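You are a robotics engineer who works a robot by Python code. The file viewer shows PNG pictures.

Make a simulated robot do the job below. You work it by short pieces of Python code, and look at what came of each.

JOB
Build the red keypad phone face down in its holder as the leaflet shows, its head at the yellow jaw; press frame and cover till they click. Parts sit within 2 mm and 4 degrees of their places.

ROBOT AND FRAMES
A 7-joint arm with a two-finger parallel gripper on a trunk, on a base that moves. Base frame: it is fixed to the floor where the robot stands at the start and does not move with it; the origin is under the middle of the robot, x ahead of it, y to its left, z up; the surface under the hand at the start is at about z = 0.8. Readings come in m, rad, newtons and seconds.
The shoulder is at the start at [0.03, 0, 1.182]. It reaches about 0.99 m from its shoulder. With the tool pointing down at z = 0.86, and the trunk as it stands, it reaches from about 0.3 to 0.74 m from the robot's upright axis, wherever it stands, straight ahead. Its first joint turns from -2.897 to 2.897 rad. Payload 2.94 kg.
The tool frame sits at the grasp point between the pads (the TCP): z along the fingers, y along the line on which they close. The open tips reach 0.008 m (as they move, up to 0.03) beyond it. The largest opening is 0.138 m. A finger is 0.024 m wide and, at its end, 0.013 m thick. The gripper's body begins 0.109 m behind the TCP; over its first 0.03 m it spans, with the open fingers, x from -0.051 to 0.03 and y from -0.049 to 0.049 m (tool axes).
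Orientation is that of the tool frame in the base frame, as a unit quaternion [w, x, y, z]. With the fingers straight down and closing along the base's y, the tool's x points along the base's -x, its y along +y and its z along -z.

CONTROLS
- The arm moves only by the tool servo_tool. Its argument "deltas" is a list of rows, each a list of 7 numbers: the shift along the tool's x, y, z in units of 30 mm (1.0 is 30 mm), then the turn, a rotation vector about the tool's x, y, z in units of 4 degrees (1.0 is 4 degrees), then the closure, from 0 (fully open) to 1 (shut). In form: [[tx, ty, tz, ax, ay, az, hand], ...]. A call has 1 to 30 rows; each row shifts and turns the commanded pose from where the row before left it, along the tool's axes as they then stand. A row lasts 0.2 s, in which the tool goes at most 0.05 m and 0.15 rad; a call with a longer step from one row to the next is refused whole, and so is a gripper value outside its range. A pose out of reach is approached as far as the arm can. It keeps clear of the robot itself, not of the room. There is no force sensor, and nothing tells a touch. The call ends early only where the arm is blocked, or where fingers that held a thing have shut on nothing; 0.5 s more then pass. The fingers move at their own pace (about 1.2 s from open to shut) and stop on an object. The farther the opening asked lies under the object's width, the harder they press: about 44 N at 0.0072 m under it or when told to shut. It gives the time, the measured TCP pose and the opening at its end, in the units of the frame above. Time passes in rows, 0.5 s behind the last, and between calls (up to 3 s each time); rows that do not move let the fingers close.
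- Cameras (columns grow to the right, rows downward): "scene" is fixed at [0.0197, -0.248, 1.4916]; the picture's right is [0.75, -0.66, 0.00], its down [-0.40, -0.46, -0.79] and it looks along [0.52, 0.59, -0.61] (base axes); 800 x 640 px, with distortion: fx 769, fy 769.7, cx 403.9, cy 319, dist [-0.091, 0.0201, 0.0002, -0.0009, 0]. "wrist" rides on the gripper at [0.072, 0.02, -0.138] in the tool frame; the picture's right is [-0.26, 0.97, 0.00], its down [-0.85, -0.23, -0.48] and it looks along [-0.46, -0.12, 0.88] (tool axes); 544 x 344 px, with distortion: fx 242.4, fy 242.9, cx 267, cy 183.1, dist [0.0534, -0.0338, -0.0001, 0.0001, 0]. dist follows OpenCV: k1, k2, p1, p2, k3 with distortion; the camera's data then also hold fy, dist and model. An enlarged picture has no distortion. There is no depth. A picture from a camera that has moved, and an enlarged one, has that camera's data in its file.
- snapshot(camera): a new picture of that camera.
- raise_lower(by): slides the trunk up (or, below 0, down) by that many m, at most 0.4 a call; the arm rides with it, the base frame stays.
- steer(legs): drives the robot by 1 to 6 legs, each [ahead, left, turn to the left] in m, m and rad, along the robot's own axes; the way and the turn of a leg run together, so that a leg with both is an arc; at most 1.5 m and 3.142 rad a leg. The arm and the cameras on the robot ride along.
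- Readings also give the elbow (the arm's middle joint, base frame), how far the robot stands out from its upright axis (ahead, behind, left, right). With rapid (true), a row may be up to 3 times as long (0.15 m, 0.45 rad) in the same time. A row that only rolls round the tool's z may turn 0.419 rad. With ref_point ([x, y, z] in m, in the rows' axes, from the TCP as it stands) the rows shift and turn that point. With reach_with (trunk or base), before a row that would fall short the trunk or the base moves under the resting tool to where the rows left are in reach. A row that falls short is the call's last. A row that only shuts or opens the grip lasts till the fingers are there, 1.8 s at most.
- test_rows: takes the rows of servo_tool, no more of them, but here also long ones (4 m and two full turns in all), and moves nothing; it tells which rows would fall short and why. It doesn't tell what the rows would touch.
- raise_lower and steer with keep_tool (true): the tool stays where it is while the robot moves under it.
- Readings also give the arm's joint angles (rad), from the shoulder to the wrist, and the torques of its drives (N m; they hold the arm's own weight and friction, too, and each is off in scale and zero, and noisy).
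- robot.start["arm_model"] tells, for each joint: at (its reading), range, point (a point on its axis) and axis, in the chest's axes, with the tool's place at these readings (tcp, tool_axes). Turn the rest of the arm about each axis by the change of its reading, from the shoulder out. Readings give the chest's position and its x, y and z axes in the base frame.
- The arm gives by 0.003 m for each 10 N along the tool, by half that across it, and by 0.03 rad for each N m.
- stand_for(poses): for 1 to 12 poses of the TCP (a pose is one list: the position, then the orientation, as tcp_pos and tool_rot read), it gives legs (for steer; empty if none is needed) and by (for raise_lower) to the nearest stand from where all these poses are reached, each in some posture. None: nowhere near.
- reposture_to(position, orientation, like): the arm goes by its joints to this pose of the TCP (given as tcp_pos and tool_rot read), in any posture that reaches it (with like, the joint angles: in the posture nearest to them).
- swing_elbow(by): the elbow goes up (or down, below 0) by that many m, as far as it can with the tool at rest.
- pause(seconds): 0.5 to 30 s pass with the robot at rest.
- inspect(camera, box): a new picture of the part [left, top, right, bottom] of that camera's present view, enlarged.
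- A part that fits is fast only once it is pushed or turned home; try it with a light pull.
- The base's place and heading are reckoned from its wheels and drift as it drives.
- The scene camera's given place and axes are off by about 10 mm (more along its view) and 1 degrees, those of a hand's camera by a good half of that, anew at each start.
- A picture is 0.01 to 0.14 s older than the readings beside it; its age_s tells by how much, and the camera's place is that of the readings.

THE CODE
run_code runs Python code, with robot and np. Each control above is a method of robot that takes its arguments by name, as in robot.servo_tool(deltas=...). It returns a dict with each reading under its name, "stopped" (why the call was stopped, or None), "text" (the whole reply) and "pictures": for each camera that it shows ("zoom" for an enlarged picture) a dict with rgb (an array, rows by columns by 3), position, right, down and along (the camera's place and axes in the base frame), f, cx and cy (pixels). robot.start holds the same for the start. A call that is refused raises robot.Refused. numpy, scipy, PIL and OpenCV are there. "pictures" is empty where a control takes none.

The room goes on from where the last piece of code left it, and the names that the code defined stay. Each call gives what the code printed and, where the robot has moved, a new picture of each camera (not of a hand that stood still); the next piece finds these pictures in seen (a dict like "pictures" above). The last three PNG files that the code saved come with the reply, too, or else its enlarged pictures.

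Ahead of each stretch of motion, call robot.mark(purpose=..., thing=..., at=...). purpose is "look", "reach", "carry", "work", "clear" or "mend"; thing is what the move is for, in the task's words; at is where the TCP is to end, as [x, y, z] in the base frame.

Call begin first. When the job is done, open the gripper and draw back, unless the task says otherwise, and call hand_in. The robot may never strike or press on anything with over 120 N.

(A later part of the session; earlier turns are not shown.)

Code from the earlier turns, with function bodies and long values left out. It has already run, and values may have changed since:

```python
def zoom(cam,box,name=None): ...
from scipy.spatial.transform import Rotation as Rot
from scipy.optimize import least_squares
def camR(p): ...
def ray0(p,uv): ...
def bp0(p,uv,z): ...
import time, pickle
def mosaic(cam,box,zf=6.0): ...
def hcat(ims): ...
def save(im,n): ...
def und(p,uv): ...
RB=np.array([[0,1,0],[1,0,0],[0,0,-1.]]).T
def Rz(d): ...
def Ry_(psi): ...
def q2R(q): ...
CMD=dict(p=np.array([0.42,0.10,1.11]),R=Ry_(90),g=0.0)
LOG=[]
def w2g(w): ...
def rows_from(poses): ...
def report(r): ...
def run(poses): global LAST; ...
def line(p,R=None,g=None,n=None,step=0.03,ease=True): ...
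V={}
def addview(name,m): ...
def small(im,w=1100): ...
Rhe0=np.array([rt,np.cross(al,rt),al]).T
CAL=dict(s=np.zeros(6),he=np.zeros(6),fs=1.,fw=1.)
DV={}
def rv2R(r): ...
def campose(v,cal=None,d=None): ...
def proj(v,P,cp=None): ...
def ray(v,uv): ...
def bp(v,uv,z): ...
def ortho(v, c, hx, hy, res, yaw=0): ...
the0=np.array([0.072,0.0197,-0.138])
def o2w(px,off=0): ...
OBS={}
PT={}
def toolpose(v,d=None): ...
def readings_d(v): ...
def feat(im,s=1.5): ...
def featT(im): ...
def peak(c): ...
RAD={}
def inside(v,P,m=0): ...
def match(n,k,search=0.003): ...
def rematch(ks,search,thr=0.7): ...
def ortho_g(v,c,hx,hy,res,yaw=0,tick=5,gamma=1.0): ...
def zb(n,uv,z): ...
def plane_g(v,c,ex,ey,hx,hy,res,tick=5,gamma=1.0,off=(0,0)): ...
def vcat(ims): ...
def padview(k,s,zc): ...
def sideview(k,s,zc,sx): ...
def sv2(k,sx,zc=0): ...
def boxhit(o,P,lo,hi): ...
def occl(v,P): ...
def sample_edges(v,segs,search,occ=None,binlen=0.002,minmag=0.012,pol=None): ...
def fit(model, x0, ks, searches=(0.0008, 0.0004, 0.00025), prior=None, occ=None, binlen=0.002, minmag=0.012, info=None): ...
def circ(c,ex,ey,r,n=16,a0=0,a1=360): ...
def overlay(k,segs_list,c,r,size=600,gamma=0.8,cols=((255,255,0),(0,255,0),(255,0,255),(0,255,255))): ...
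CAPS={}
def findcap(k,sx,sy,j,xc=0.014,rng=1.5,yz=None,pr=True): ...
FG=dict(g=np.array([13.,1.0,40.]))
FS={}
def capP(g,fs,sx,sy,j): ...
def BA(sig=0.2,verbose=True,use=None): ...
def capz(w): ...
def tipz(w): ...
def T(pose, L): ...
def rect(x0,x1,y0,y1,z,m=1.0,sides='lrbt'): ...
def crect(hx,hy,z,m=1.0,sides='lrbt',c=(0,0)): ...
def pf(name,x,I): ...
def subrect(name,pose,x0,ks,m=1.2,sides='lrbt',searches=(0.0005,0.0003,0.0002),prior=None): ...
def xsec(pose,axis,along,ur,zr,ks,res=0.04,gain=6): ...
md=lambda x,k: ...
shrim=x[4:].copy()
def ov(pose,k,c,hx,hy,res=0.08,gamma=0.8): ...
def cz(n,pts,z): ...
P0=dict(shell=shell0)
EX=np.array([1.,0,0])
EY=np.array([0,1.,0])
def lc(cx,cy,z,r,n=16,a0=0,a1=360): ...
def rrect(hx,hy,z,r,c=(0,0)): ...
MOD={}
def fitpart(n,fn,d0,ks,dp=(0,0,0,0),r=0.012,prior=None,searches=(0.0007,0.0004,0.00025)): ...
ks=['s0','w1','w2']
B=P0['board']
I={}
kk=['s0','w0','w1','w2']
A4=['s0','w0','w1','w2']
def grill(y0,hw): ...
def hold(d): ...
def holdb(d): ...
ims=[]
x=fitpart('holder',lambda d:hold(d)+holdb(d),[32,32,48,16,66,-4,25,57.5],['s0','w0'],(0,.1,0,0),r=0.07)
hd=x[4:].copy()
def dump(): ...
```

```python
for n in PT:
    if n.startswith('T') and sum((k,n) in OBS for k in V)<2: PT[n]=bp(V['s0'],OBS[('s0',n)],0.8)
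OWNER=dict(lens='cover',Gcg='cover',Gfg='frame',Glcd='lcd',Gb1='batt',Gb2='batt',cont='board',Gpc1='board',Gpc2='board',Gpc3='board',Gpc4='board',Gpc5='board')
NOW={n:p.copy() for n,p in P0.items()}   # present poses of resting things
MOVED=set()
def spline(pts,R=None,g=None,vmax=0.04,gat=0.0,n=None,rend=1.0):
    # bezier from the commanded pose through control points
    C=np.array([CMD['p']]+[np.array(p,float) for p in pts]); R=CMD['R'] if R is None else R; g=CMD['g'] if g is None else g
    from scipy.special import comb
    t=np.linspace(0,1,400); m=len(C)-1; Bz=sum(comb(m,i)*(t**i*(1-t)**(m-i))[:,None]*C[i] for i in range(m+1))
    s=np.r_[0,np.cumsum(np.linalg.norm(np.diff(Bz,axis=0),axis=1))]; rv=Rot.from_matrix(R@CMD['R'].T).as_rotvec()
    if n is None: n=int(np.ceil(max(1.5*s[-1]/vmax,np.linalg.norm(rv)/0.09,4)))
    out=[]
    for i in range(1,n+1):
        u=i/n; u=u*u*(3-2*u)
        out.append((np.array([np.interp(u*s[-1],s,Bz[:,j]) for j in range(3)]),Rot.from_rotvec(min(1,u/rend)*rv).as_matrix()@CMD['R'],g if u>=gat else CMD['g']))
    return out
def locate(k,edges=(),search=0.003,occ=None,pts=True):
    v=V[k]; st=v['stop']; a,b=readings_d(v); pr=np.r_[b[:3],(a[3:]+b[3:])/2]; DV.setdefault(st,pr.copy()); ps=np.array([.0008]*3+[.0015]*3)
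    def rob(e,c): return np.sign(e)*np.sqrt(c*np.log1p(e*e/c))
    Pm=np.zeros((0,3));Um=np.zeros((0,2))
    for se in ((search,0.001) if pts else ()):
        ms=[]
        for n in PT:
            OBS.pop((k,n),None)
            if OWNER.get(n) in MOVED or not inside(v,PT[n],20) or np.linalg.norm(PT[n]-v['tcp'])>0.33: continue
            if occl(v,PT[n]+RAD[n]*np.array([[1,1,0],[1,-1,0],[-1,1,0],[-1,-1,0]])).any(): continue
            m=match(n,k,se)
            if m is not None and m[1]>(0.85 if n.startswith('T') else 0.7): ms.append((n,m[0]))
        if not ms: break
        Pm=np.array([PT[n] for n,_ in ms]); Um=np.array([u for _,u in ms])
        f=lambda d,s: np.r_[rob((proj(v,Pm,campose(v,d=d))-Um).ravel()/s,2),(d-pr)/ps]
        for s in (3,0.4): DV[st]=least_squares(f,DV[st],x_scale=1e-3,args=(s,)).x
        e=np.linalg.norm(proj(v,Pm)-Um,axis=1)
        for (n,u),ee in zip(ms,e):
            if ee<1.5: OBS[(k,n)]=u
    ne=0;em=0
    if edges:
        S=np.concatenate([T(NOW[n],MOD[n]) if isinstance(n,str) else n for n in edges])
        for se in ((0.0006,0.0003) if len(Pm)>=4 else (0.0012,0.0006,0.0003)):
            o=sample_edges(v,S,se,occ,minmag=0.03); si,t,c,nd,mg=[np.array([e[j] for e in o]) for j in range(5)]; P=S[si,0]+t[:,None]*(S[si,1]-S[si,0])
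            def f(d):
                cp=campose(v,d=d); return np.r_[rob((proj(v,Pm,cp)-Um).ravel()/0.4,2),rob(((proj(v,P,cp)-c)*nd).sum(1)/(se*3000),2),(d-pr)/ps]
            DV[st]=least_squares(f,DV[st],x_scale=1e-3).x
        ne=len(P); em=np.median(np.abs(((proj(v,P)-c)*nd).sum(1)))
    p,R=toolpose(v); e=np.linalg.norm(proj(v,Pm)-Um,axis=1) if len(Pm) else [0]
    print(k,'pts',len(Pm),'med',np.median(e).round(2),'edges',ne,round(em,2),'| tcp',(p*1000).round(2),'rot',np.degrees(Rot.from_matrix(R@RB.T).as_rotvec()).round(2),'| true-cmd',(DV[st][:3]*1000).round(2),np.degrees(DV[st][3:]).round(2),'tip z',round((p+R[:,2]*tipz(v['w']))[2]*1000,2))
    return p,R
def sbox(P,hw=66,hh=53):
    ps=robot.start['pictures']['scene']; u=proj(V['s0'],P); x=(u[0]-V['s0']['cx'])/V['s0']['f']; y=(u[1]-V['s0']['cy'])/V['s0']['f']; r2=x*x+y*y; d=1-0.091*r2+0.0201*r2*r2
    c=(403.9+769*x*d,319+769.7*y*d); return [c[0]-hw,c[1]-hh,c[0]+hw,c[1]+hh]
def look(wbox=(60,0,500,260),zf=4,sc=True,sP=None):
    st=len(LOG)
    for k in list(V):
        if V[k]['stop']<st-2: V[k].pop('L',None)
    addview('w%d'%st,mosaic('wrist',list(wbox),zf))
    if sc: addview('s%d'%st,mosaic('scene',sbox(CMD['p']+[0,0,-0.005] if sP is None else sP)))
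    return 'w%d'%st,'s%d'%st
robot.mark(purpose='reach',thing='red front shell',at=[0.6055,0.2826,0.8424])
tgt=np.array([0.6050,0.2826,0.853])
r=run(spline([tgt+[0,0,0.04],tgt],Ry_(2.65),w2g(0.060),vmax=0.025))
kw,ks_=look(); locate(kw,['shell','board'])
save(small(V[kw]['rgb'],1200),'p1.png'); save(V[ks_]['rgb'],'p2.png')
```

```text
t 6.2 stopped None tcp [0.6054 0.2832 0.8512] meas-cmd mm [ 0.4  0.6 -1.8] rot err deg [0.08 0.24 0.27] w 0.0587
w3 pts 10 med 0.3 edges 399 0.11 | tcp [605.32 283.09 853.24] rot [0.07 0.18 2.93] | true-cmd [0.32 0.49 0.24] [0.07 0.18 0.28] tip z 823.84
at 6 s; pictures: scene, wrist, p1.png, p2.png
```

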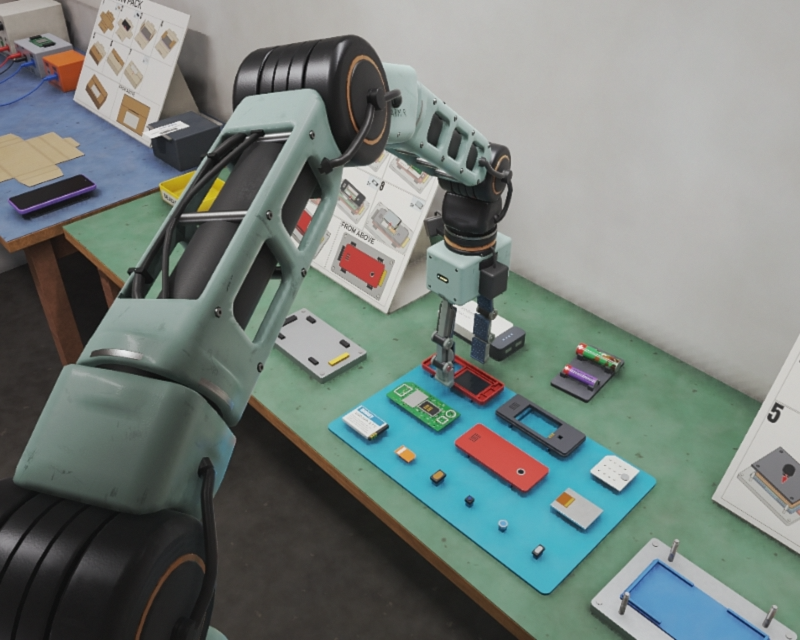

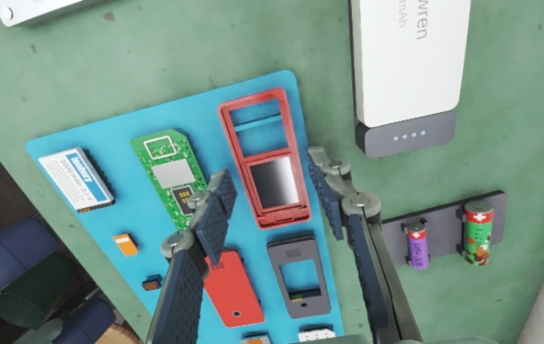

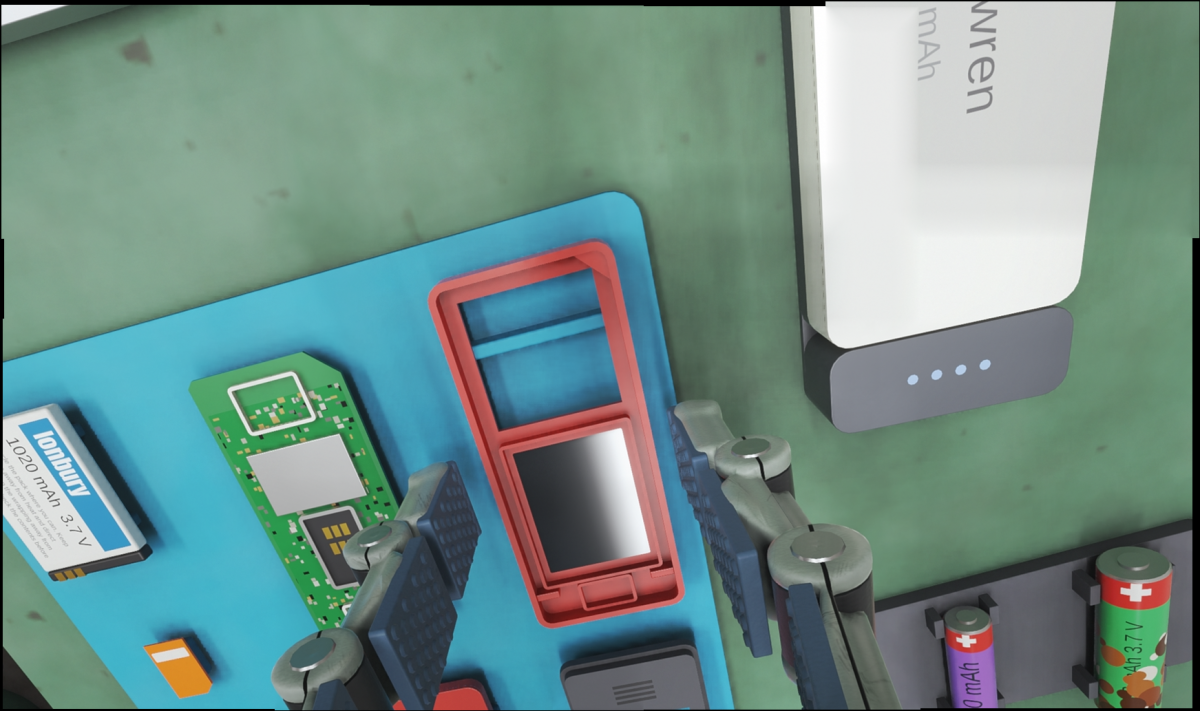

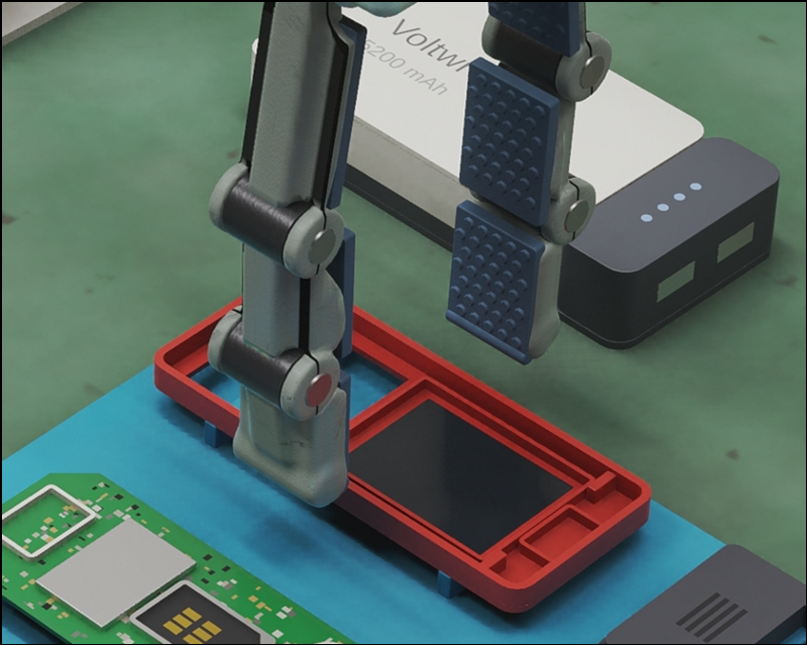

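```python
def capcheck(k,show=False):
    v=V[k]; sx=1 if v['cam']=='wrist' else -1; p,R=toolpose(v); out=[]; ims=[]
    for sy in(-1,1):
        for j in (0,1):
            e=capP(FG['g'],[v['w']*500+13.75,capz(v['w'])],sx,sy,j)*1000
            im=findcap(k,sx,sy,j,xc=FG['g'][0]/1000,yz=e[1:],pr=False)
            if im is None: continue
            ims.append(im); o,d=ray(v,CAPS[(k,sx,sy,j)]); o=(o-p)@R; d=d@R; q=(o+d*(e[0]/1000-o[0])/d[0])*1000; out.append(f'({sy},{j}) {q[1]-e[1]:.2f} {q[2]-e[2]:.2f}')
    print(k,'caps dy,dz:',' | '.join(out)); return ims
capcheck(kw); capcheck(ks_)
def corr(k,p_des,R_des):
    d=DV[V[k]['stop']]; return np.array(p_des)-d[:3], rv2R(-d[3:])@R_des
p,R=corr(kw,[0.60548,0.2826,0.8424],Ry_(2.6))
ps=line(p,R,n=3); ps+=[(p,R,CMD['g']),(p,R,w2g(0.0445))]
r=run(ps)
kw,ks_=look(); locate(kw,['board','frame']); capcheck(kw); capcheck(ks_)
def fitpose(n,ks,p0,searches=(0.001,0.0005,0.00025),tilt=True,occ=None,prior=None,mod=None,pr=True):
    I={}; p0=np.r_[p0,0,0][:6]; mod=MOD[n] if mod is None else mod
    x=fit(lambda x,k:T(x,mod(k) if callable(mod) else mod),p0,ks,searches,info=I,occ=occ,binlen=0.0015,minmag=0.025,prior=([3,3,3,3]+([3,3] if tilt else [1e-3,1e-3])) if prior is None else prior)
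    if pr: pf(n,x,I)
    return x
def pR(x): return np.array(x[:3])/1000, Rz(x[3])@rv2R(np.radians([*np.r_[x,0,0][4:6],0]))
def topose(p,R):
    z=R[:,2]; ax=np.cross([0,0,1.],z); s=np.linalg.norm(ax); Rt=rv2R(ax/max(s,1e-12)*np.arcsin(s)); Y=Rt.T@R; yaw=np.degrees(np.arctan2(Y[1,0],Y[0,0]))
    return np.r_[p*1000,yaw,np.degrees(Rot.from_matrix(Rz(-yaw)@R).as_rotvec())[:2]]
HELD={}
def sethold(k,x):
    p,R=toolpose(V[k]); q,Q=pR(x); HELD.update(t=R.T@(q-p),R=R.T@Q)
    print('in hand: offset (x,y,z like base) mm',(RB@HELD['t']*1000).round(2),'top above tips',round((tipz(V[k]['w'])-HELD['t'][2])*1000,2),'rot',np.degrees(Rot.from_matrix(RB@HELD['R']).as_rotvec()).round(2))
def heldpose(k):
    p,R=toolpose(V[k]); return topose(p+R@HELD['t'],R@HELD['R'])
x=fitpose('shell',[kw,ks_],NOW['shell']); sethold(kw,x)
save(hcat([overlay(k,[T(x,MOD['shell'])],x[:3]/1000,0.06,700) for k in (kw,ks_)]),'p1.png')
```

```text
w3 caps dy,dz: (-1,0) -0.24 0.02 | (-1,1) -0.20 -0.01 | (1,0) 0.22 -0.04 | (1,1) 0.25 0.00
s3 caps dy,dz: (-1,0) 0.49 0.43 | (-1,1) 0.56 0.42 | (1,0) 1.03 0.43 | (1,1) 1.01 0.45
t 7.9 stopped None tcp [0.6039 0.2822 0.8414] meas-cmd mm [-1.26  0.09 -0.76] rot err deg [-0.09 -0.15  0.11] w 0.0487
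w4 pts 11 med 0.23 edges 94 0.05 | tcp [604.91 282.47 842.76] rot [-0.23 -0.28  2.47] | true-cmd [-0.25  0.36  0.61] [-0.16 -0.1   0.15] tip z 812.84
w4 caps dy,dz: (-1,0) 0.16 0.05 | (-1,1) 0.20 0.03 | (1,0) -0.23 -0.01 | (1,1) -0.24 0.03
s4 caps dy,dz: (-1,0) 0.85 0.81 | (-1,1) 0.82 0.80 | (1,0) 0.58 0.85 | (1,1) 0.58 0.84
shell [605.01 282.73 817.96   2.58  -0.     0.1 ] sd [0.   0.01 0.01 0.01 0.01 0.02] {'w4': 383, 's4': 279} med 0.11 inl 1.0
in hand: offset (x,y,z like base) mm [ -0.     0.36 -24.8 ] top above tips 5.12 rot [0.23 0.38 0.11]
at 8 s; pictures: scene, wrist, p1.png
```

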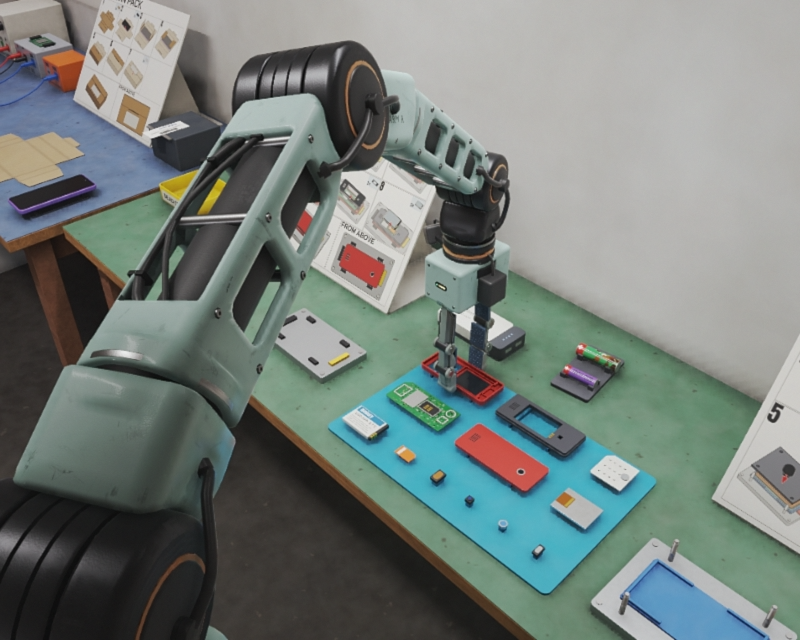

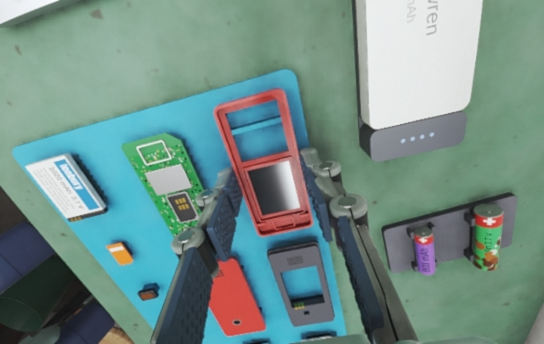

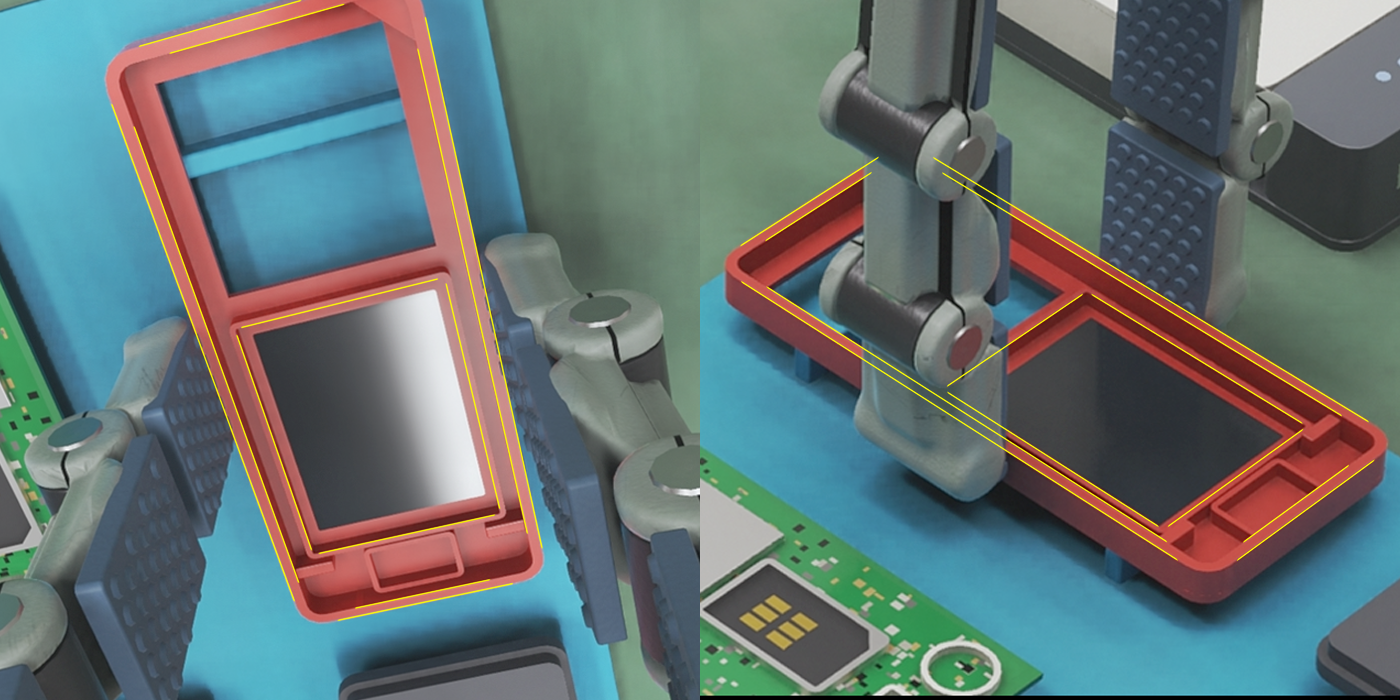

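```python
for k in ['s3','s4','sg2']:
    print(k,[(n,(m[0]-proj(V[k],PT[n])).round(2)) for n in PT for m in [match(n,k,0.001)] if m is not None and m[1]>0.9])
for k in ['w3','w4']: print(k,[(n,(OBS[(k,n)]-proj(V[k],PT[n])).round(2)) for n in PT if (k,n) in OBS])
import copy
bak=copy.deepcopy((CAL,DV,PT,FG,FS))
E=BA()
for n in ['lens','cont','Gfg','Glcd','Gb1','dots']: print(n,PT[n]*1000,(PT[n]-bak[2][n])*1000)
for k in ['sg2','w3','s3','w4','s4']: capcheck(k)
```

```text
s3 [('dots', array([-0.18,  0.07])), ('T18', array([0.01, 0.25])), ('T20', array([-0.4 ,  0.16])), ('T27', array([-0.39,  0.25])), ('Gpc1', array([-0.21, -0.1 ])), ('Gpc4', array([-0.18,  0.02]))]
s4 [('cont', array([-0.23, -0.01])), ('dots', array([-0.17,  0.09])), ('T18', array([-0.27,  0.32])), ('T20', array([-0.32,  0.26])), ('T27', array([-0.39, -0.01])), ('Gfg', array([-0.27,  0.02])), ('Gpc1', array([-0.21, -0.08])), ('Gpc2', array([-0.07, -0.02])), ('Gpc4', array([-0.18,  0.03]))]
sg2 [('dots', array([-0.14, -0.13])), ('T18', array([-0.08, -0.04])), ('T20', array([-0.17,  0.06]))]
w3 [('dots', array([-0.02,  0.21])), ('T18', array([0.6 , 1.01])), ('T19', array([0.19, 0.45])), ('T20', array([0.52, 0.26])), ('T22', array([-0.07, -0.07])), ('T23', array([-0.72,  0.16])), ('T25', array([ 0.25, -0.27])), ('Gb1', array([ 0.06, -0.03])), ('Gb2', array([ 0.02, -0.09])), ('Gpc4', array([-0.15, -0.17]))]
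w4 [('dots', array([ 0.18, -0.1 ])), ('T18', array([0.82, 0.19])), ('T19', array([0.1 , 0.23])), ('T20', array([0.34, 0.06])), ('T22', array([-0.16, -0.01])), ('T23', array([ 0.12, -0.49])), ('T28', array([-0.07, -0.16])), ('Gb1', array([0.11, 0.04])), ('Gb2', array([ 0.11, -0.03])), ('Gpc4', array([-0.06, -0.23])), ('Gpc5', array([ 0.17, -0.42]))]
scene [-11.0538 -14.4162  15.3336] [ 0.9366 -0.6718 -0.6692] he [ 7.2213  0.0797 -3.0239] [ 0.1622  0.2699 -0.3899] cost 90.38268897009766 g [13.3653  0.9941 40.0794] cap rms 0.2165449484987647 0.5061344719808858
s0 49 med px 0.1 max 0.7
w0 44 med px 0.11 max 0.3 [ 0.32 -0.51 -0.1 ] [ 0.04 -0.02  0.06] [ 82.9502 -29.9807] 0.1381
w1 31 med px 0.08 max 0.5 [ 0.45 -0.32 -1.89] [ 0.2  -0.02 -0.18] [ 63.9044 -15.5014] 0.0999
w2 28 med px 0.14 max 0.4 [ 0.28  0.11 -0.14] [-0.16  0.12 -0.06] [44.9409 -9.28  ] 0.062
w3 10 med px 0.19 max 0.4 [ 0.42  0.58 -0.72] [0.16 0.23 0.28] [43.4495 -9.0261] 0.0587
w4 11 med px 0.15 max 0.8 [-0.27  0.38 -0.49] [-0.05 -0.07  0.13] [38.0088 -8.4174] 0.0487
lens [531.1179 110.8327 815.7773] [-0.3184 -0.2283  0.05  ]
cont [527.9158 269.0419 812.3842] [-0.3176  0.263   0.0401]
Gfg [609.909  191.775  818.1513] [-0.0775  0.0158  0.0564]
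Glcd [538.5534  44.4659 813.9822] [-0.3017 -0.4306  0.0483]
Gb1 [459.0783 311.8116 816.5814] [-0.5223  0.3734  0.0928]
dots [707.4642 291.3109 824.1319] [0.2302 0.3116 0.0901]
sg2 caps dy,dz: (-1,0) -0.34 -1.36 | (-1,1) -0.22 -1.42 | (1,0) 0.02 -1.32 | (1,1) 0.10 -1.33
w3 caps dy,dz: (-1,0) -0.37 -1.16 | (-1,1) -0.32 -1.22 | (1,0) 0.34 -1.23 | (1,1) 0.38 -1.21
s3 caps dy,dz: (-1,0) -0.24 -1.19 | (-1,1) -0.29 -1.23 | (1,0) 0.49 -1.25 | (1,1) 0.37 -1.26
w4 caps dy,dz: (-1,0) 0.05 -1.13 | (-1,1) 0.10 -1.17 | (1,0) -0.13 -1.20 | (1,1) -0.12 -1.18
s4 caps dy,dz: (-1,0) 0.22 -0.99 | (-1,1) 0.08 -1.05 | (1,0) 0.08 -1.01 | (1,1) -0.02 -1.07
at 8 s; pictures: none, as the robot has not moved
```

```python
CAL['ks']=np.zeros(4); CAL['kw']=np.zeros(4)
def Kt(k): return np.array([[1+k[0],0,k[2]],[0,1+k[0]+k[1],k[3]],[0,0,1]]).T
def campose(v,cal=None,d=None):
    cal=CAL if cal is None else cal
    if 'Rn' not in v: v['Rn']=camR(v)
    if v['cam']=='scene': return v['position']+cal['s'][:3], rv2R(cal['s'][3:])@v['Rn']@Kt(cal['ks']), v['f']
    p,R=toolpose(v,d); return p+R@(the0+cal['he'][:3]), R@rv2R(cal['he'][3:])@Rhe0@Kt(cal['kw']), v['f']
def ray(v,uv):
    o,R,f=campose(v); d=np.linalg.solve(R.T,np.array([(uv[0]-v['cx'])/f,(uv[1]-v['cy'])/f,1.])); return o,d/np.linalg.norm(d)
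def BA(sig=0.2,verbose=True,use=None,kp=(0.01,0.003,0.01,0.01)*2):
    use=list(V) if use is None else use
    names=[n for n in PT if sum((k,n) in OBS for k in use)>=2]; idx={n:i for i,n in enumerate(names)}
    vs=[k for k in use if any((k,n) in OBS for n in names)]
    stops=sorted({V[k]['stop'] for k in vs if V[k]['cam']=='wrist'}); sv={V[k]['stop']:k for k in vs if V[k]['cam']=='wrist'}
    rd={s:readings_d(V[sv[s]]) for s in stops}
    ob={k:(np.array([idx[n] for n in names if (k,n) in OBS]),np.array([OBS[(k,n)] for n in names if (k,n) in OBS])) for k in vs}
    tb=[idx[n] for n in names if n.startswith('T')]; caps=[c for c in CAPS if V[c[0]]['stop'] in stops]
    for s in stops:
        w=V[sv[s]]['w']; FS.setdefault(s,np.array([w*500+13.5,tipz(w)*1000-37]))
    x0=np.r_[CAL['s'],CAL['he'],FG['g']/1000,CAL['ks'],CAL['kw'],np.concatenate([np.r_[DV.get(s,np.zeros(6)),FS[s]/1000] for s in stops]),np.concatenate([PT[n] for n in names])]
    def unpack(x):
        cal=dict(s=x[:6],he=x[6:12],ks=x[15:19],kw=x[19:23]); D={s:x[23+8*i:29+8*i] for i,s in enumerate(stops)}; F={s:x[29+8*i:31+8*i]*1000 for i,s in enumerate(stops)}; P=x[23+8*len(stops):].reshape(-1,3); return cal,x[12:15]*1000,D,F,P
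    def f(x,det=False):
        cal,g,D,F,P=unpack(x); r=[];dd={};cps={k:campose(V[k],cal,D.get(V[k]['stop'])) for k in set(vs)|{c[0] for c in caps}}
        for k in vs:
            v=V[k]; e=proj(v,P[ob[k][0]],cps[k])-ob[k][1]; dd[k]=e
            e=e/sig; nn=np.linalg.norm(e,axis=1,keepdims=True); r.append((e*np.sqrt(np.log1p((nn/2)**2)*4+1e-18)/(nn+1e-9)).ravel())
        ce=[]
        for c in caps:
            v=V[c[0]]; p,R=toolpose(v,D[v['stop']]); ce.append(proj(v,p+R@capP(g,F[v['stop']],*c[1:]),cps[c[0]])-CAPS[c])
        if det: return dd,np.array(ce)
        r+= [np.ravel(ce)/0.3,cal['s']/np.array([.012]*3+[.018]*3),cal['he']/np.array([.006]*3+[.01]*3),x[15:23]/np.array(kp)]
        for s in stops: r+=[(D[s][:3]-rd[s][1][:3])/.0008,D[s][:3]/0.0008,(D[s][3:]-rd[s][1][3:])/.0015,(D[s][3:]-rd[s][0][3:])/.0015]
        r.append((P[tb,2]-0.8)/0.00005)
        return np.concatenate(r)
    s=least_squares(f,x0,x_scale=1e-3,method='lm')
    cal,g,D,F,P=unpack(s.x); CAL.update(cal); DV.update(D); FS.update(F); FG['g']=g
    for n in names: PT[n]=P[idx[n]].copy()
    dd,ce=f(s.x,True); sd=np.sqrt(np.diag(np.linalg.inv(s.jac.T@s.jac)))
    if verbose:
        print('scene',CAL['s'][:3]*1000,np.degrees(CAL['s'][3:]),'he',CAL['he'][:3]*1000,np.degrees(CAL['he'][3:]),'cost',s.cost,'g',g,'cap rms',np.sqrt((ce**2).mean()),np.abs(ce).max(),'\nK',s.x[15:23]*1000,'sd',sd[15:23]*1000)
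        for k in vs: print(k,len(dd[k]),'med px',np.median(np.linalg.norm(dd[k],axis=1)).round(2),'max',np.linalg.norm(dd[k],axis=1).max().round(1),*([(DV[V[k]['stop']][:3]*1000).round(2),np.degrees(DV[V[k]['stop']][3:]).round(2),FS[V[k]['stop']],V[k]['w']] if V[k]['cam']=='wrist' else []))
    return {(k,names[i]):np.linalg.norm(e) for k in vs for i,e in zip(ob[k][0],dd[k])}
E=BA()
for n in ['lens','cont','Gfg','Glcd','Gb1','dots']: print(n,PT[n]*1000,(PT[n]-bak[2][n])*1000)
```

```text
scene [ -9.3709 -13.1715  15.5839] [ 1.0258 -0.6688 -0.5948] he [ 7.1828 -0.0592 -2.9806] [ 0.1772  0.232  -0.3918] cost 79.332967122999 g [13.4268  1.0002 40.0761] cap rms 0.18238334653749305 0.46763375077966884 
K [ 0.8251 -1.7134 -1.4153 -2.6721  3.4438 -0.4932 -0.8543  1.8536] sd [1.1409 1.6164 0.9926 2.8081 1.9509 0.5896 0.2949 2.0987]
s0 49 med px 0.09 max 0.6
w0 44 med px 0.1 max 0.3 [ 0.52 -0.4   0.4 ] [ 0.05 -0.02  0.07] [ 82.681  -29.8296] 0.1381
w1 31 med px 0.11 max 0.4 [ 0.43 -0.19 -1.51] [ 0.18 -0.01 -0.18] [ 63.7    -15.3423] 0.0999
w2 28 med px 0.1 max 0.4 [0.11 0.07 0.14] [-0.18  0.14 -0.07] [44.7968 -9.1087] 0.062
w3 10 med px 0.18 max 0.4 [ 0.12  0.43 -0.46] [0.11 0.23 0.28] [43.3061 -8.8663] 0.0587
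w4 11 med px 0.13 max 0.6 [-0.57  0.23 -0.24] [-0.09 -0.07  0.12] [37.8828 -8.2597] 0.0487
lens [531.1507 111.1961 815.7794] [-0.2856  0.1351  0.0521]
cont [527.9003 268.9392 812.3981] [-0.3331  0.1603  0.054 ]
Gfg [609.6709 191.9059 818.1693] [-0.3156  0.1467  0.0745]
Glcd [538.5901  45.0413 813.9739] [-0.265   0.1447  0.04  ]
Gb1 [459.229  311.6037 816.5823] [-0.3716  0.1655  0.0937]
dots [706.9041 291.1569 824.1358] [-0.3299  0.1577  0.0939]
at 8 s; pictures: none, as the robot has not moved
```

```python
E=BA(kp=(0.001,0.0005,0.001,0.001,0.002,0.0005,0.001,0.001))
A=np.array([FS[s] for s in sorted(FS)]); s=least_squares(lambda x:np.hypot(A[:,0]-x[0],A[:,1]-x[1])-x[2],[33.8,-74,66]); LK=s.x; print(LK,s.fun,[FS[V[k]['stop']][0]-V[k]['w']*500 for k in ['w0','w1','w2','w3','w4']])
def capz(w): return LK[1]+np.sqrt(LK[2]**2-(w*500+13.75-LK[0])**2)
for n in P0:
    ks={'holder':['s0','w0'],'ear':['s0','w0','w2'],'cam':['s0','w0','w1'],'spk':['s0','w0','w1'],'shell':['s0','w1','w2','w3'],'board':A4+['w3'],'batt':A4+['w3']}.get(n,A4)
    P0[n]=fitpose(n,ks,P0[n]+[-.3,.15,.05,0],(0.0004,0.00025),tilt=False)[:4]
NOW={n:p.copy() for n,p in P0.items()}
def sideview(k,s,zc,sx):
    v=V[k]; p,R=toolpose(v); return plane_g(v,p+R[:,1]*s*(FS[v['stop']][0]-13.75)/1000+R[:,0]*sx+R[:,2]*FS[v['stop']][1]/1000,R[:,1]*s,-R[:,2],0.012,0.008,0.00005,gamma=0.55,off=(5,-zc))
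def padview(k,s,zc):
    v=V[k]; p,R=toolpose(v); return plane_g(v,p+R[:,1]*s*(FS[v['stop']][0]-12.5)/1000+R[:,2]*FS[v['stop']][1]/1000,R[:,0],-R[:,2],0.018,0.008,0.00005,gamma=0.55,off=(0,-zc))
save(vcat([hcat([sideview('w3',1,34,.0105),sideview('s3',-1,34,-.0105),sideview('s3',1,34,-.0105)]),hcat([padview('w0',-1,34),padview('s3',1,34)])]),'p1.png')
```

```text
scene [-10.1208 -13.7015  14.6637] [ 0.9448 -0.6458 -0.6308] he [ 7.2671 -0.0261 -2.6118] [ 0.1596  0.2814 -0.3936] cost 80.83636024650345 g [13.4274  1.0008 40.032 ] cap rms 0.18789421014054217 0.4984241573113195 
K [-0.1459 -0.1104 -0.6335 -0.1201  1.2707  0.0782 -0.7022 -0.124 ] sd [0.5987 0.3962 0.694  0.8449 0.4988 0.1816 0.252  0.5031]
s0 49 med px 0.09 max 0.6
w0 44 med px 0.1 max 0.3 [ 0.33 -0.54  0.21] [ 0.04 -0.02  0.07] [ 82.805  -29.6006] 0.1381
w1 31 med px 0.11 max 0.4 [ 0.36 -0.23 -1.6 ] [ 0.18 -0.02 -0.18] [ 63.7952 -15.1306] 0.0999
w2 28 med px 0.1 max 0.4 [0.15 0.11 0.17] [-0.17  0.14 -0.07] [44.8632 -8.9069] 0.062
w3 10 med px 0.18 max 0.4 [ 0.23  0.5  -0.33] [0.12 0.23 0.28] [43.3715 -8.662 ] 0.0587
w4 11 med px 0.13 max 0.6 [-0.46  0.3  -0.1 ] [-0.09 -0.07  0.13] [37.9403 -8.0551] 0.0487
[ 33.6688 -74.51    66.5709] [-0.0035  0.0137 -0.0195 -0.0119  0.0212] [np.float64(13.7550436119123), np.float64(13.845233326124976), np.float64(13.863154803951055), np.float64(14.021468212520958), np.float64(13.59030556828128)]
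shell [605.3  282.85 818.01   2.61   0.    -0.  ] sd [0.   0.   0.01 0.01 0.   0.  ] {'s0': 441, 'w1': 448, 'w2': 410, 'w3': 443} med 0.15 inl 0.87
lcd [538.59  32.44 813.68   2.64  -0.    -0.  ] sd [0.01 0.01 0.01 0.02 0.   0.  ] {'s0': 151, 'w0': 151, 'w1': 151, 'w2': 143} med 0.12 inl 0.95
key [616.47  36.01 813.99   2.65  -0.    -0.  ] sd [0.01 0.01 0.01 0.03 0.   0.  ] {'s0': 108, 'w0': 109, 'w1': 105, 'w2': 109} med 0.1 inl 0.97
ear [460.89  23.88 815.06   2.7    0.    -0.  ] sd [0.02 0.02 0.03 0.46 0.   0.  ] {'s0': 16, 'w0': 16, 'w2': 16} med 0.05 inl 0.94
vib [458.58  73.82 815.06   2.3   -0.    -0.  ] sd [0.02 0.01 0.02 3.   0.   0.  ] {'s0': 32, 'w0': 32, 'w1': 32, 'w2': 6} med 0.12 inl 1.0
cam [456.29 123.81 815.4    2.35  -0.     0.  ] sd [0.02 0.02 0.03 0.39 0.   0.  ] {'s0': 30, 'w0': 30, 'w1': 30} med 0.19 inl 0.94
spk [454.01 173.72 816.1    2.64  -0.     0.  ] sd [0.02 0.02 0.03 0.34 0.   0.  ] {'s0': 26, 'w0': 26, 'w1': 26} med 0.17 inl 1.0
sim [451.52 228.77 811.78   2.56   0.     0.  ] sd [0.01 0.01 0.01 0.06 0.   0.  ] {'s0': 65, 'w0': 65, 'w1': 65, 'w2': 65} med 0.11 inl 0.99
batt [447.9  301.72 816.55   2.64   0.    -0.  ] sd [0.   0.01 0.01 0.02 0.   0.  ] {'s0': 72, 'w0': 72, 'w1': 61, 'w2': 72, 'w3': 72} med 0.08 inl 1.0
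board [527.32 279.31 812.15   2.63   0.    -0.  ] sd [0.   0.01 0.01 0.01 0.   0.  ] {'s0': 165, 'w0': 131, 'w1': 165, 'w2': 161, 'w3': 95} med 0.16 inl 0.98
frame [611.37 148.9  818.14   2.58   0.    -0.  ] sd [0.01 0.01 0.01 0.01 0.   0.  ] {'s0': 302, 'w0': 302, 'w1': 276, 'w2': 183} med 0.12 inl 0.98
cover [533.44 145.18 815.67   2.65  -0.     0.  ] sd [0.01 0.01 0.01 0.02 0.   0.  ] {'s0': 104, 'w0': 104, 'w1': 104, 'w2': 104} med 0.1 inl 1.0
holder [500.37 486.66 816.75   1.08   0.    -0.  ] sd [0.03 0.04 0.04 0.01 0.   0.  ] {'s0': 116, 'w0': 98} med 0.18 inl 0.99
at 8 s; pictures: p1.png
```

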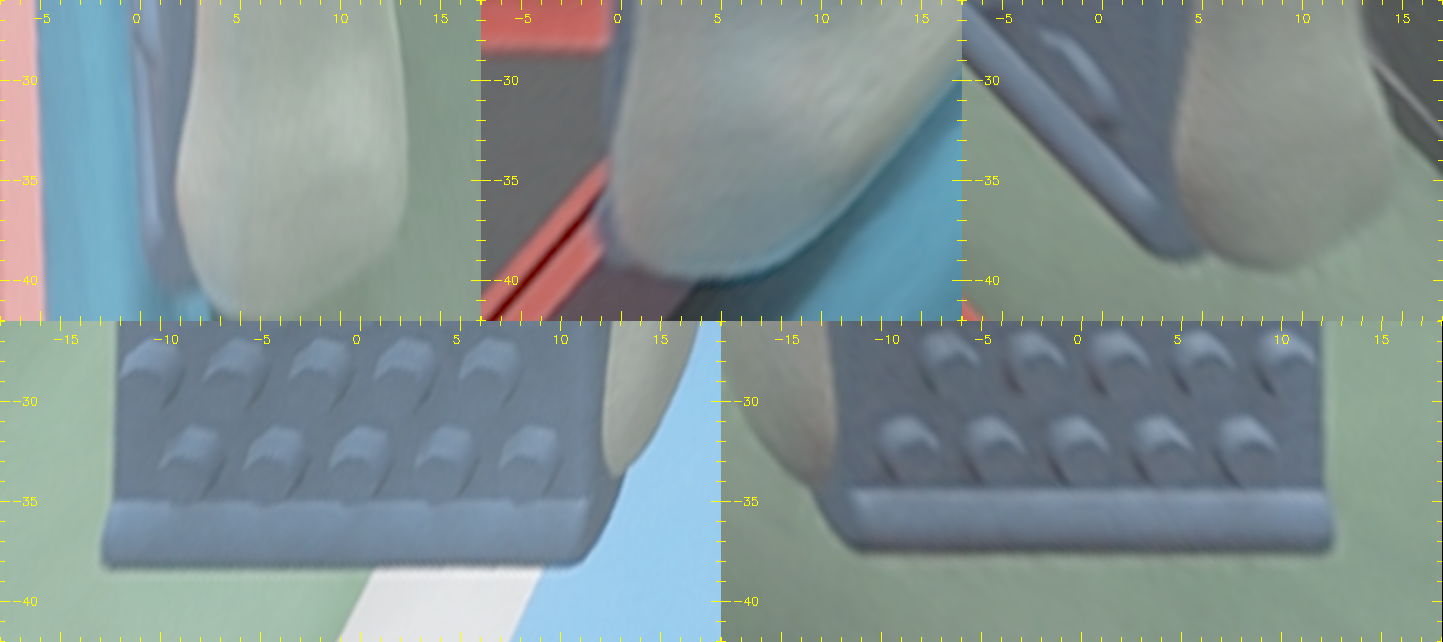

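```python
sf=np.mean([np.linalg.norm(bak[2][a]-bak[2][b])/np.linalg.norm(PT[a]-PT[b]) for a,b in [('Glcd','Gb1'),('Gb1','dots')]])*1.0002; print(sf)
c0=np.array([0.56,0.25,0.8]); sca=lambda p: c0+(p-c0)*sf
for n in PT: PT[n]=sca(PT[n])
CAL['s'][:3]=sca(V['s0']['position']+CAL['s'][:3])-V['s0']['position']
CAL['he'][:3]=(the0+CAL['he'][:3])*sf-the0; FG['g']=FG['g']*sf; LK=LK*sf
for s in list(DV):
    v=V['w%d'%s]; DV[s]=np.r_[sca(v['cmd'][0]+DV[s][:3])-v['cmd'][0],DV[s][3:]]; FS[s]=FS[s]*sf
for n in PT:
    if n.startswith('T') and sum((k,n) in OBS for k in V)<2: PT[n]=bp(V['s0'],OBS[('s0',n)],0.8)
def tipz(w): return (capz(w)+37.5)/1000
for n in P0:
    ks={'holder':['s0','w0'],'ear':['s0','w0','w2'],'cam':['s0','w0','w1'],'spk':['s0','w0','w1'],'shell':['s0','w1','w2','w3'],'board':A4+['w3'],'batt':A4+['w3']}.get(n,A4)
    P0[n]=fitpose(n,ks,np.r_[sca(P0[n][:3]/1000)*1000,P0[n][3]],(0.0004,0.00025),tilt=False)[:4]
NOW={n:p.copy() for n,p in P0.items()}
x=fitpose('shell',['w4','s4'],NOW['shell']); sethold('w4',x); dump()
```

```text
0.9985830982443457
shell [605.24 282.8  817.96   2.61  -0.     0.  ] sd [0.   0.   0.01 0.01 0.   0.  ] {'s0': 442, 'w1': 448, 'w2': 410, 'w3': 443} med 0.15 inl 0.94
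lcd [538.62  32.75 813.66   2.64  -0.    -0.  ] sd [0.01 0.01 0.01 0.02 0.   0.  ] {'s0': 151, 'w0': 151, 'w1': 151, 'w2': 142} med 0.09 inl 0.94
key [616.39  36.32 813.97   2.64  -0.     0.  ] sd [0.01 0.01 0.01 0.03 0.   0.  ] {'s0': 108, 'w0': 109, 'w1': 104, 'w2': 109} med 0.13 inl 0.98
ear [461.03  24.19 815.04   2.73   0.    -0.  ] sd [0.02 0.02 0.03 0.46 0.   0.  ] {'s0': 16, 'w0': 16, 'w2': 16} med 0.07 inl 0.94
vib [458.72  74.07 815.04   2.3   -0.    -0.  ] sd [0.02 0.01 0.02 3.   0.   0.  ] {'s0': 32, 'w0': 32, 'w1': 32, 'w2': 7} med 0.12 inl 1.0
cam [456.44 123.99 815.38   2.34  -0.     0.  ] sd [0.02 0.02 0.03 0.39 0.   0.  ] {'s0': 30, 'w0': 30, 'w1': 30} med 0.18 inl 0.94
spk [454.16 173.83 816.08   2.66  -0.     0.  ] sd [0.02 0.02 0.03 0.33 0.   0.  ] {'s0': 26, 'w0': 26, 'w1': 26} med 0.16 inl 1.0
sim [451.67 228.79 811.76   2.56  -0.     0.  ] sd [0.01 0.01 0.01 0.06 0.   0.  ] {'s0': 65, 'w0': 65, 'w1': 65, 'w2': 65} med 0.11 inl 0.99
batt [448.05 301.65 816.53   2.66   0.    -0.  ] sd [0.   0.01 0.01 0.02 0.   0.  ] {'s0': 72, 'w0': 72, 'w1': 61, 'w2': 72, 'w3': 72} med 0.09 inl 1.0
board [527.37 279.25 812.13   2.63   0.     0.  ] sd [0.   0.01 0.01 0.01 0.   0.  ] {'s0': 165, 'w0': 131, 'w1': 165, 'w2': 161, 'w3': 95} med 0.08 inl 1.0
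frame [611.32 149.05 818.08   2.58  -0.     0.  ] sd [0.01 0.01 0.01 0.01 0.   0.  ] {'s0': 302, 'w0': 302, 'w1': 276, 'w2': 183} med 0.09 inl 0.99
cover [533.48 145.28 815.65   2.64  -0.     0.  ] sd [0.01 0.01 0.01 0.02 0.   0.  ] {'s0': 104, 'w0': 104, 'w1': 104, 'w2': 104} med 0.08 inl 1.0
holder [500.57 486.54 816.53   1.08   0.    -0.  ] sd [0.03 0.04 0.04 0.01 0.   0.  ] {'s0': 116, 'w0': 98} med 0.09 inl 0.99
shell [604.74 282.9  817.98   2.59   0.05   0.1 ] sd [0.   0.01 0.01 0.01 0.01 0.02] {'w4': 383, 's4': 280} med 0.15 inl 1.0
in hand: offset (x,y,z like base) mm [  0.02   0.61 -24.02] top above tips 5.4 rot [0.21 0.34 0.15]
at 8 s; pictures: none, as the robot has not moved
```

```python
def toolfor(x):
    q,Q=pR(x); R=Q@HELD['R'].T; return q-R@HELD['t'],R
def arc(p,R,h=0.055,g=None,gat=0.0,vmax=0.045):
    p=np.array(p,float); zt=max(p[2],CMD['p'][2])+h; a=np.r_[CMD['p'][:2],zt]; b=np.r_[p[:2],zt]
    a0=np.r_[CMD['p'][:2],(zt+CMD['p'][2])/2]; b0=np.r_[p[:2],(zt+p[2])/2]
    return spline([a0,a,b,b0,p],R,g,vmax=vmax,gat=gat)
def at(pose,l,dyaw=0): return np.r_[T(pose,l)*1000,pose[3]+dyaw]
GOAL={'shell':at(P0['holder'],[0,0,2.5])}
MOVED.add('shell')
robot.mark(purpose='carry',thing='red front shell',at=[float(t) for t in toolfor(GOAL['shell'])[0]])
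p,R=toolfor(GOAL['shell']+[0,0,8,0])
r=run(arc(p,R))
kw,ks_=look(); locate(kw,['holder']); capcheck(kw); capcheck(ks_)
x=fitpose('shell',[kw,ks_],heldpose(kw)); sethold(kw,x); print('off goal',(x[:4]-GOAL['shell']).round(2))
fitpose('holder',[ks_],NOW['holder'],prior=[3,3,.001,3,.001,.001])
save(hcat([overlay(k,[T(x,MOD['shell']),T(NOW['holder'],MOD['holder'])],x[:3]/1000,0.075,700) for k in (kw,ks_)]),'p1.png')
```

```text
t 10.4 stopped None tcp [0.5    0.4866 0.8507] meas-cmd mm [-0.41  0.58 -0.35] rot err deg [ 0.05  0.18 -0.12] w 0.0487
w5 pts 13 med 0.3 edges 72 0.12 | tcp [499.77 486.76 850.93] rot [-0.16 -0.22  0.99] | true-cmd [-0.64  0.74 -0.11] [0.05 0.13 0.06] tip z 821.51
w5 caps dy,dz: (-1,0) 0.23 0.03 | (-1,1) 0.21 0.00 | (1,0) -0.27 -0.01 | (1,1) -0.25 0.01
s5 caps dy,dz: (-1,0) 0.37 0.62 | (-1,1) 0.41 0.64 | (1,0) 0.12 0.70 | (1,1) 0.15 0.68
shell [499.82 487.16 826.65   1.12   0.1    0.18] sd [0.   0.01 0.01 0.01 0.01 0.02] {'w5': 399, 's5': 293} med 0.12 inl 0.96
in hand: offset (x,y,z like base) mm [ -0.03   0.47 -24.29] top above tips 5.13 rot [0.26 0.4  0.13]
off goal [-0.75  0.62  7.62  0.04]
holder [500.62 486.52 816.53   1.04   0.    -0.  ] sd [0.02 0.02 0.   0.02 0.   0.  ] {'s5': 86} med 0.11 inl 0.98
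at 10 s; pictures: scene, wrist, p1.png
```

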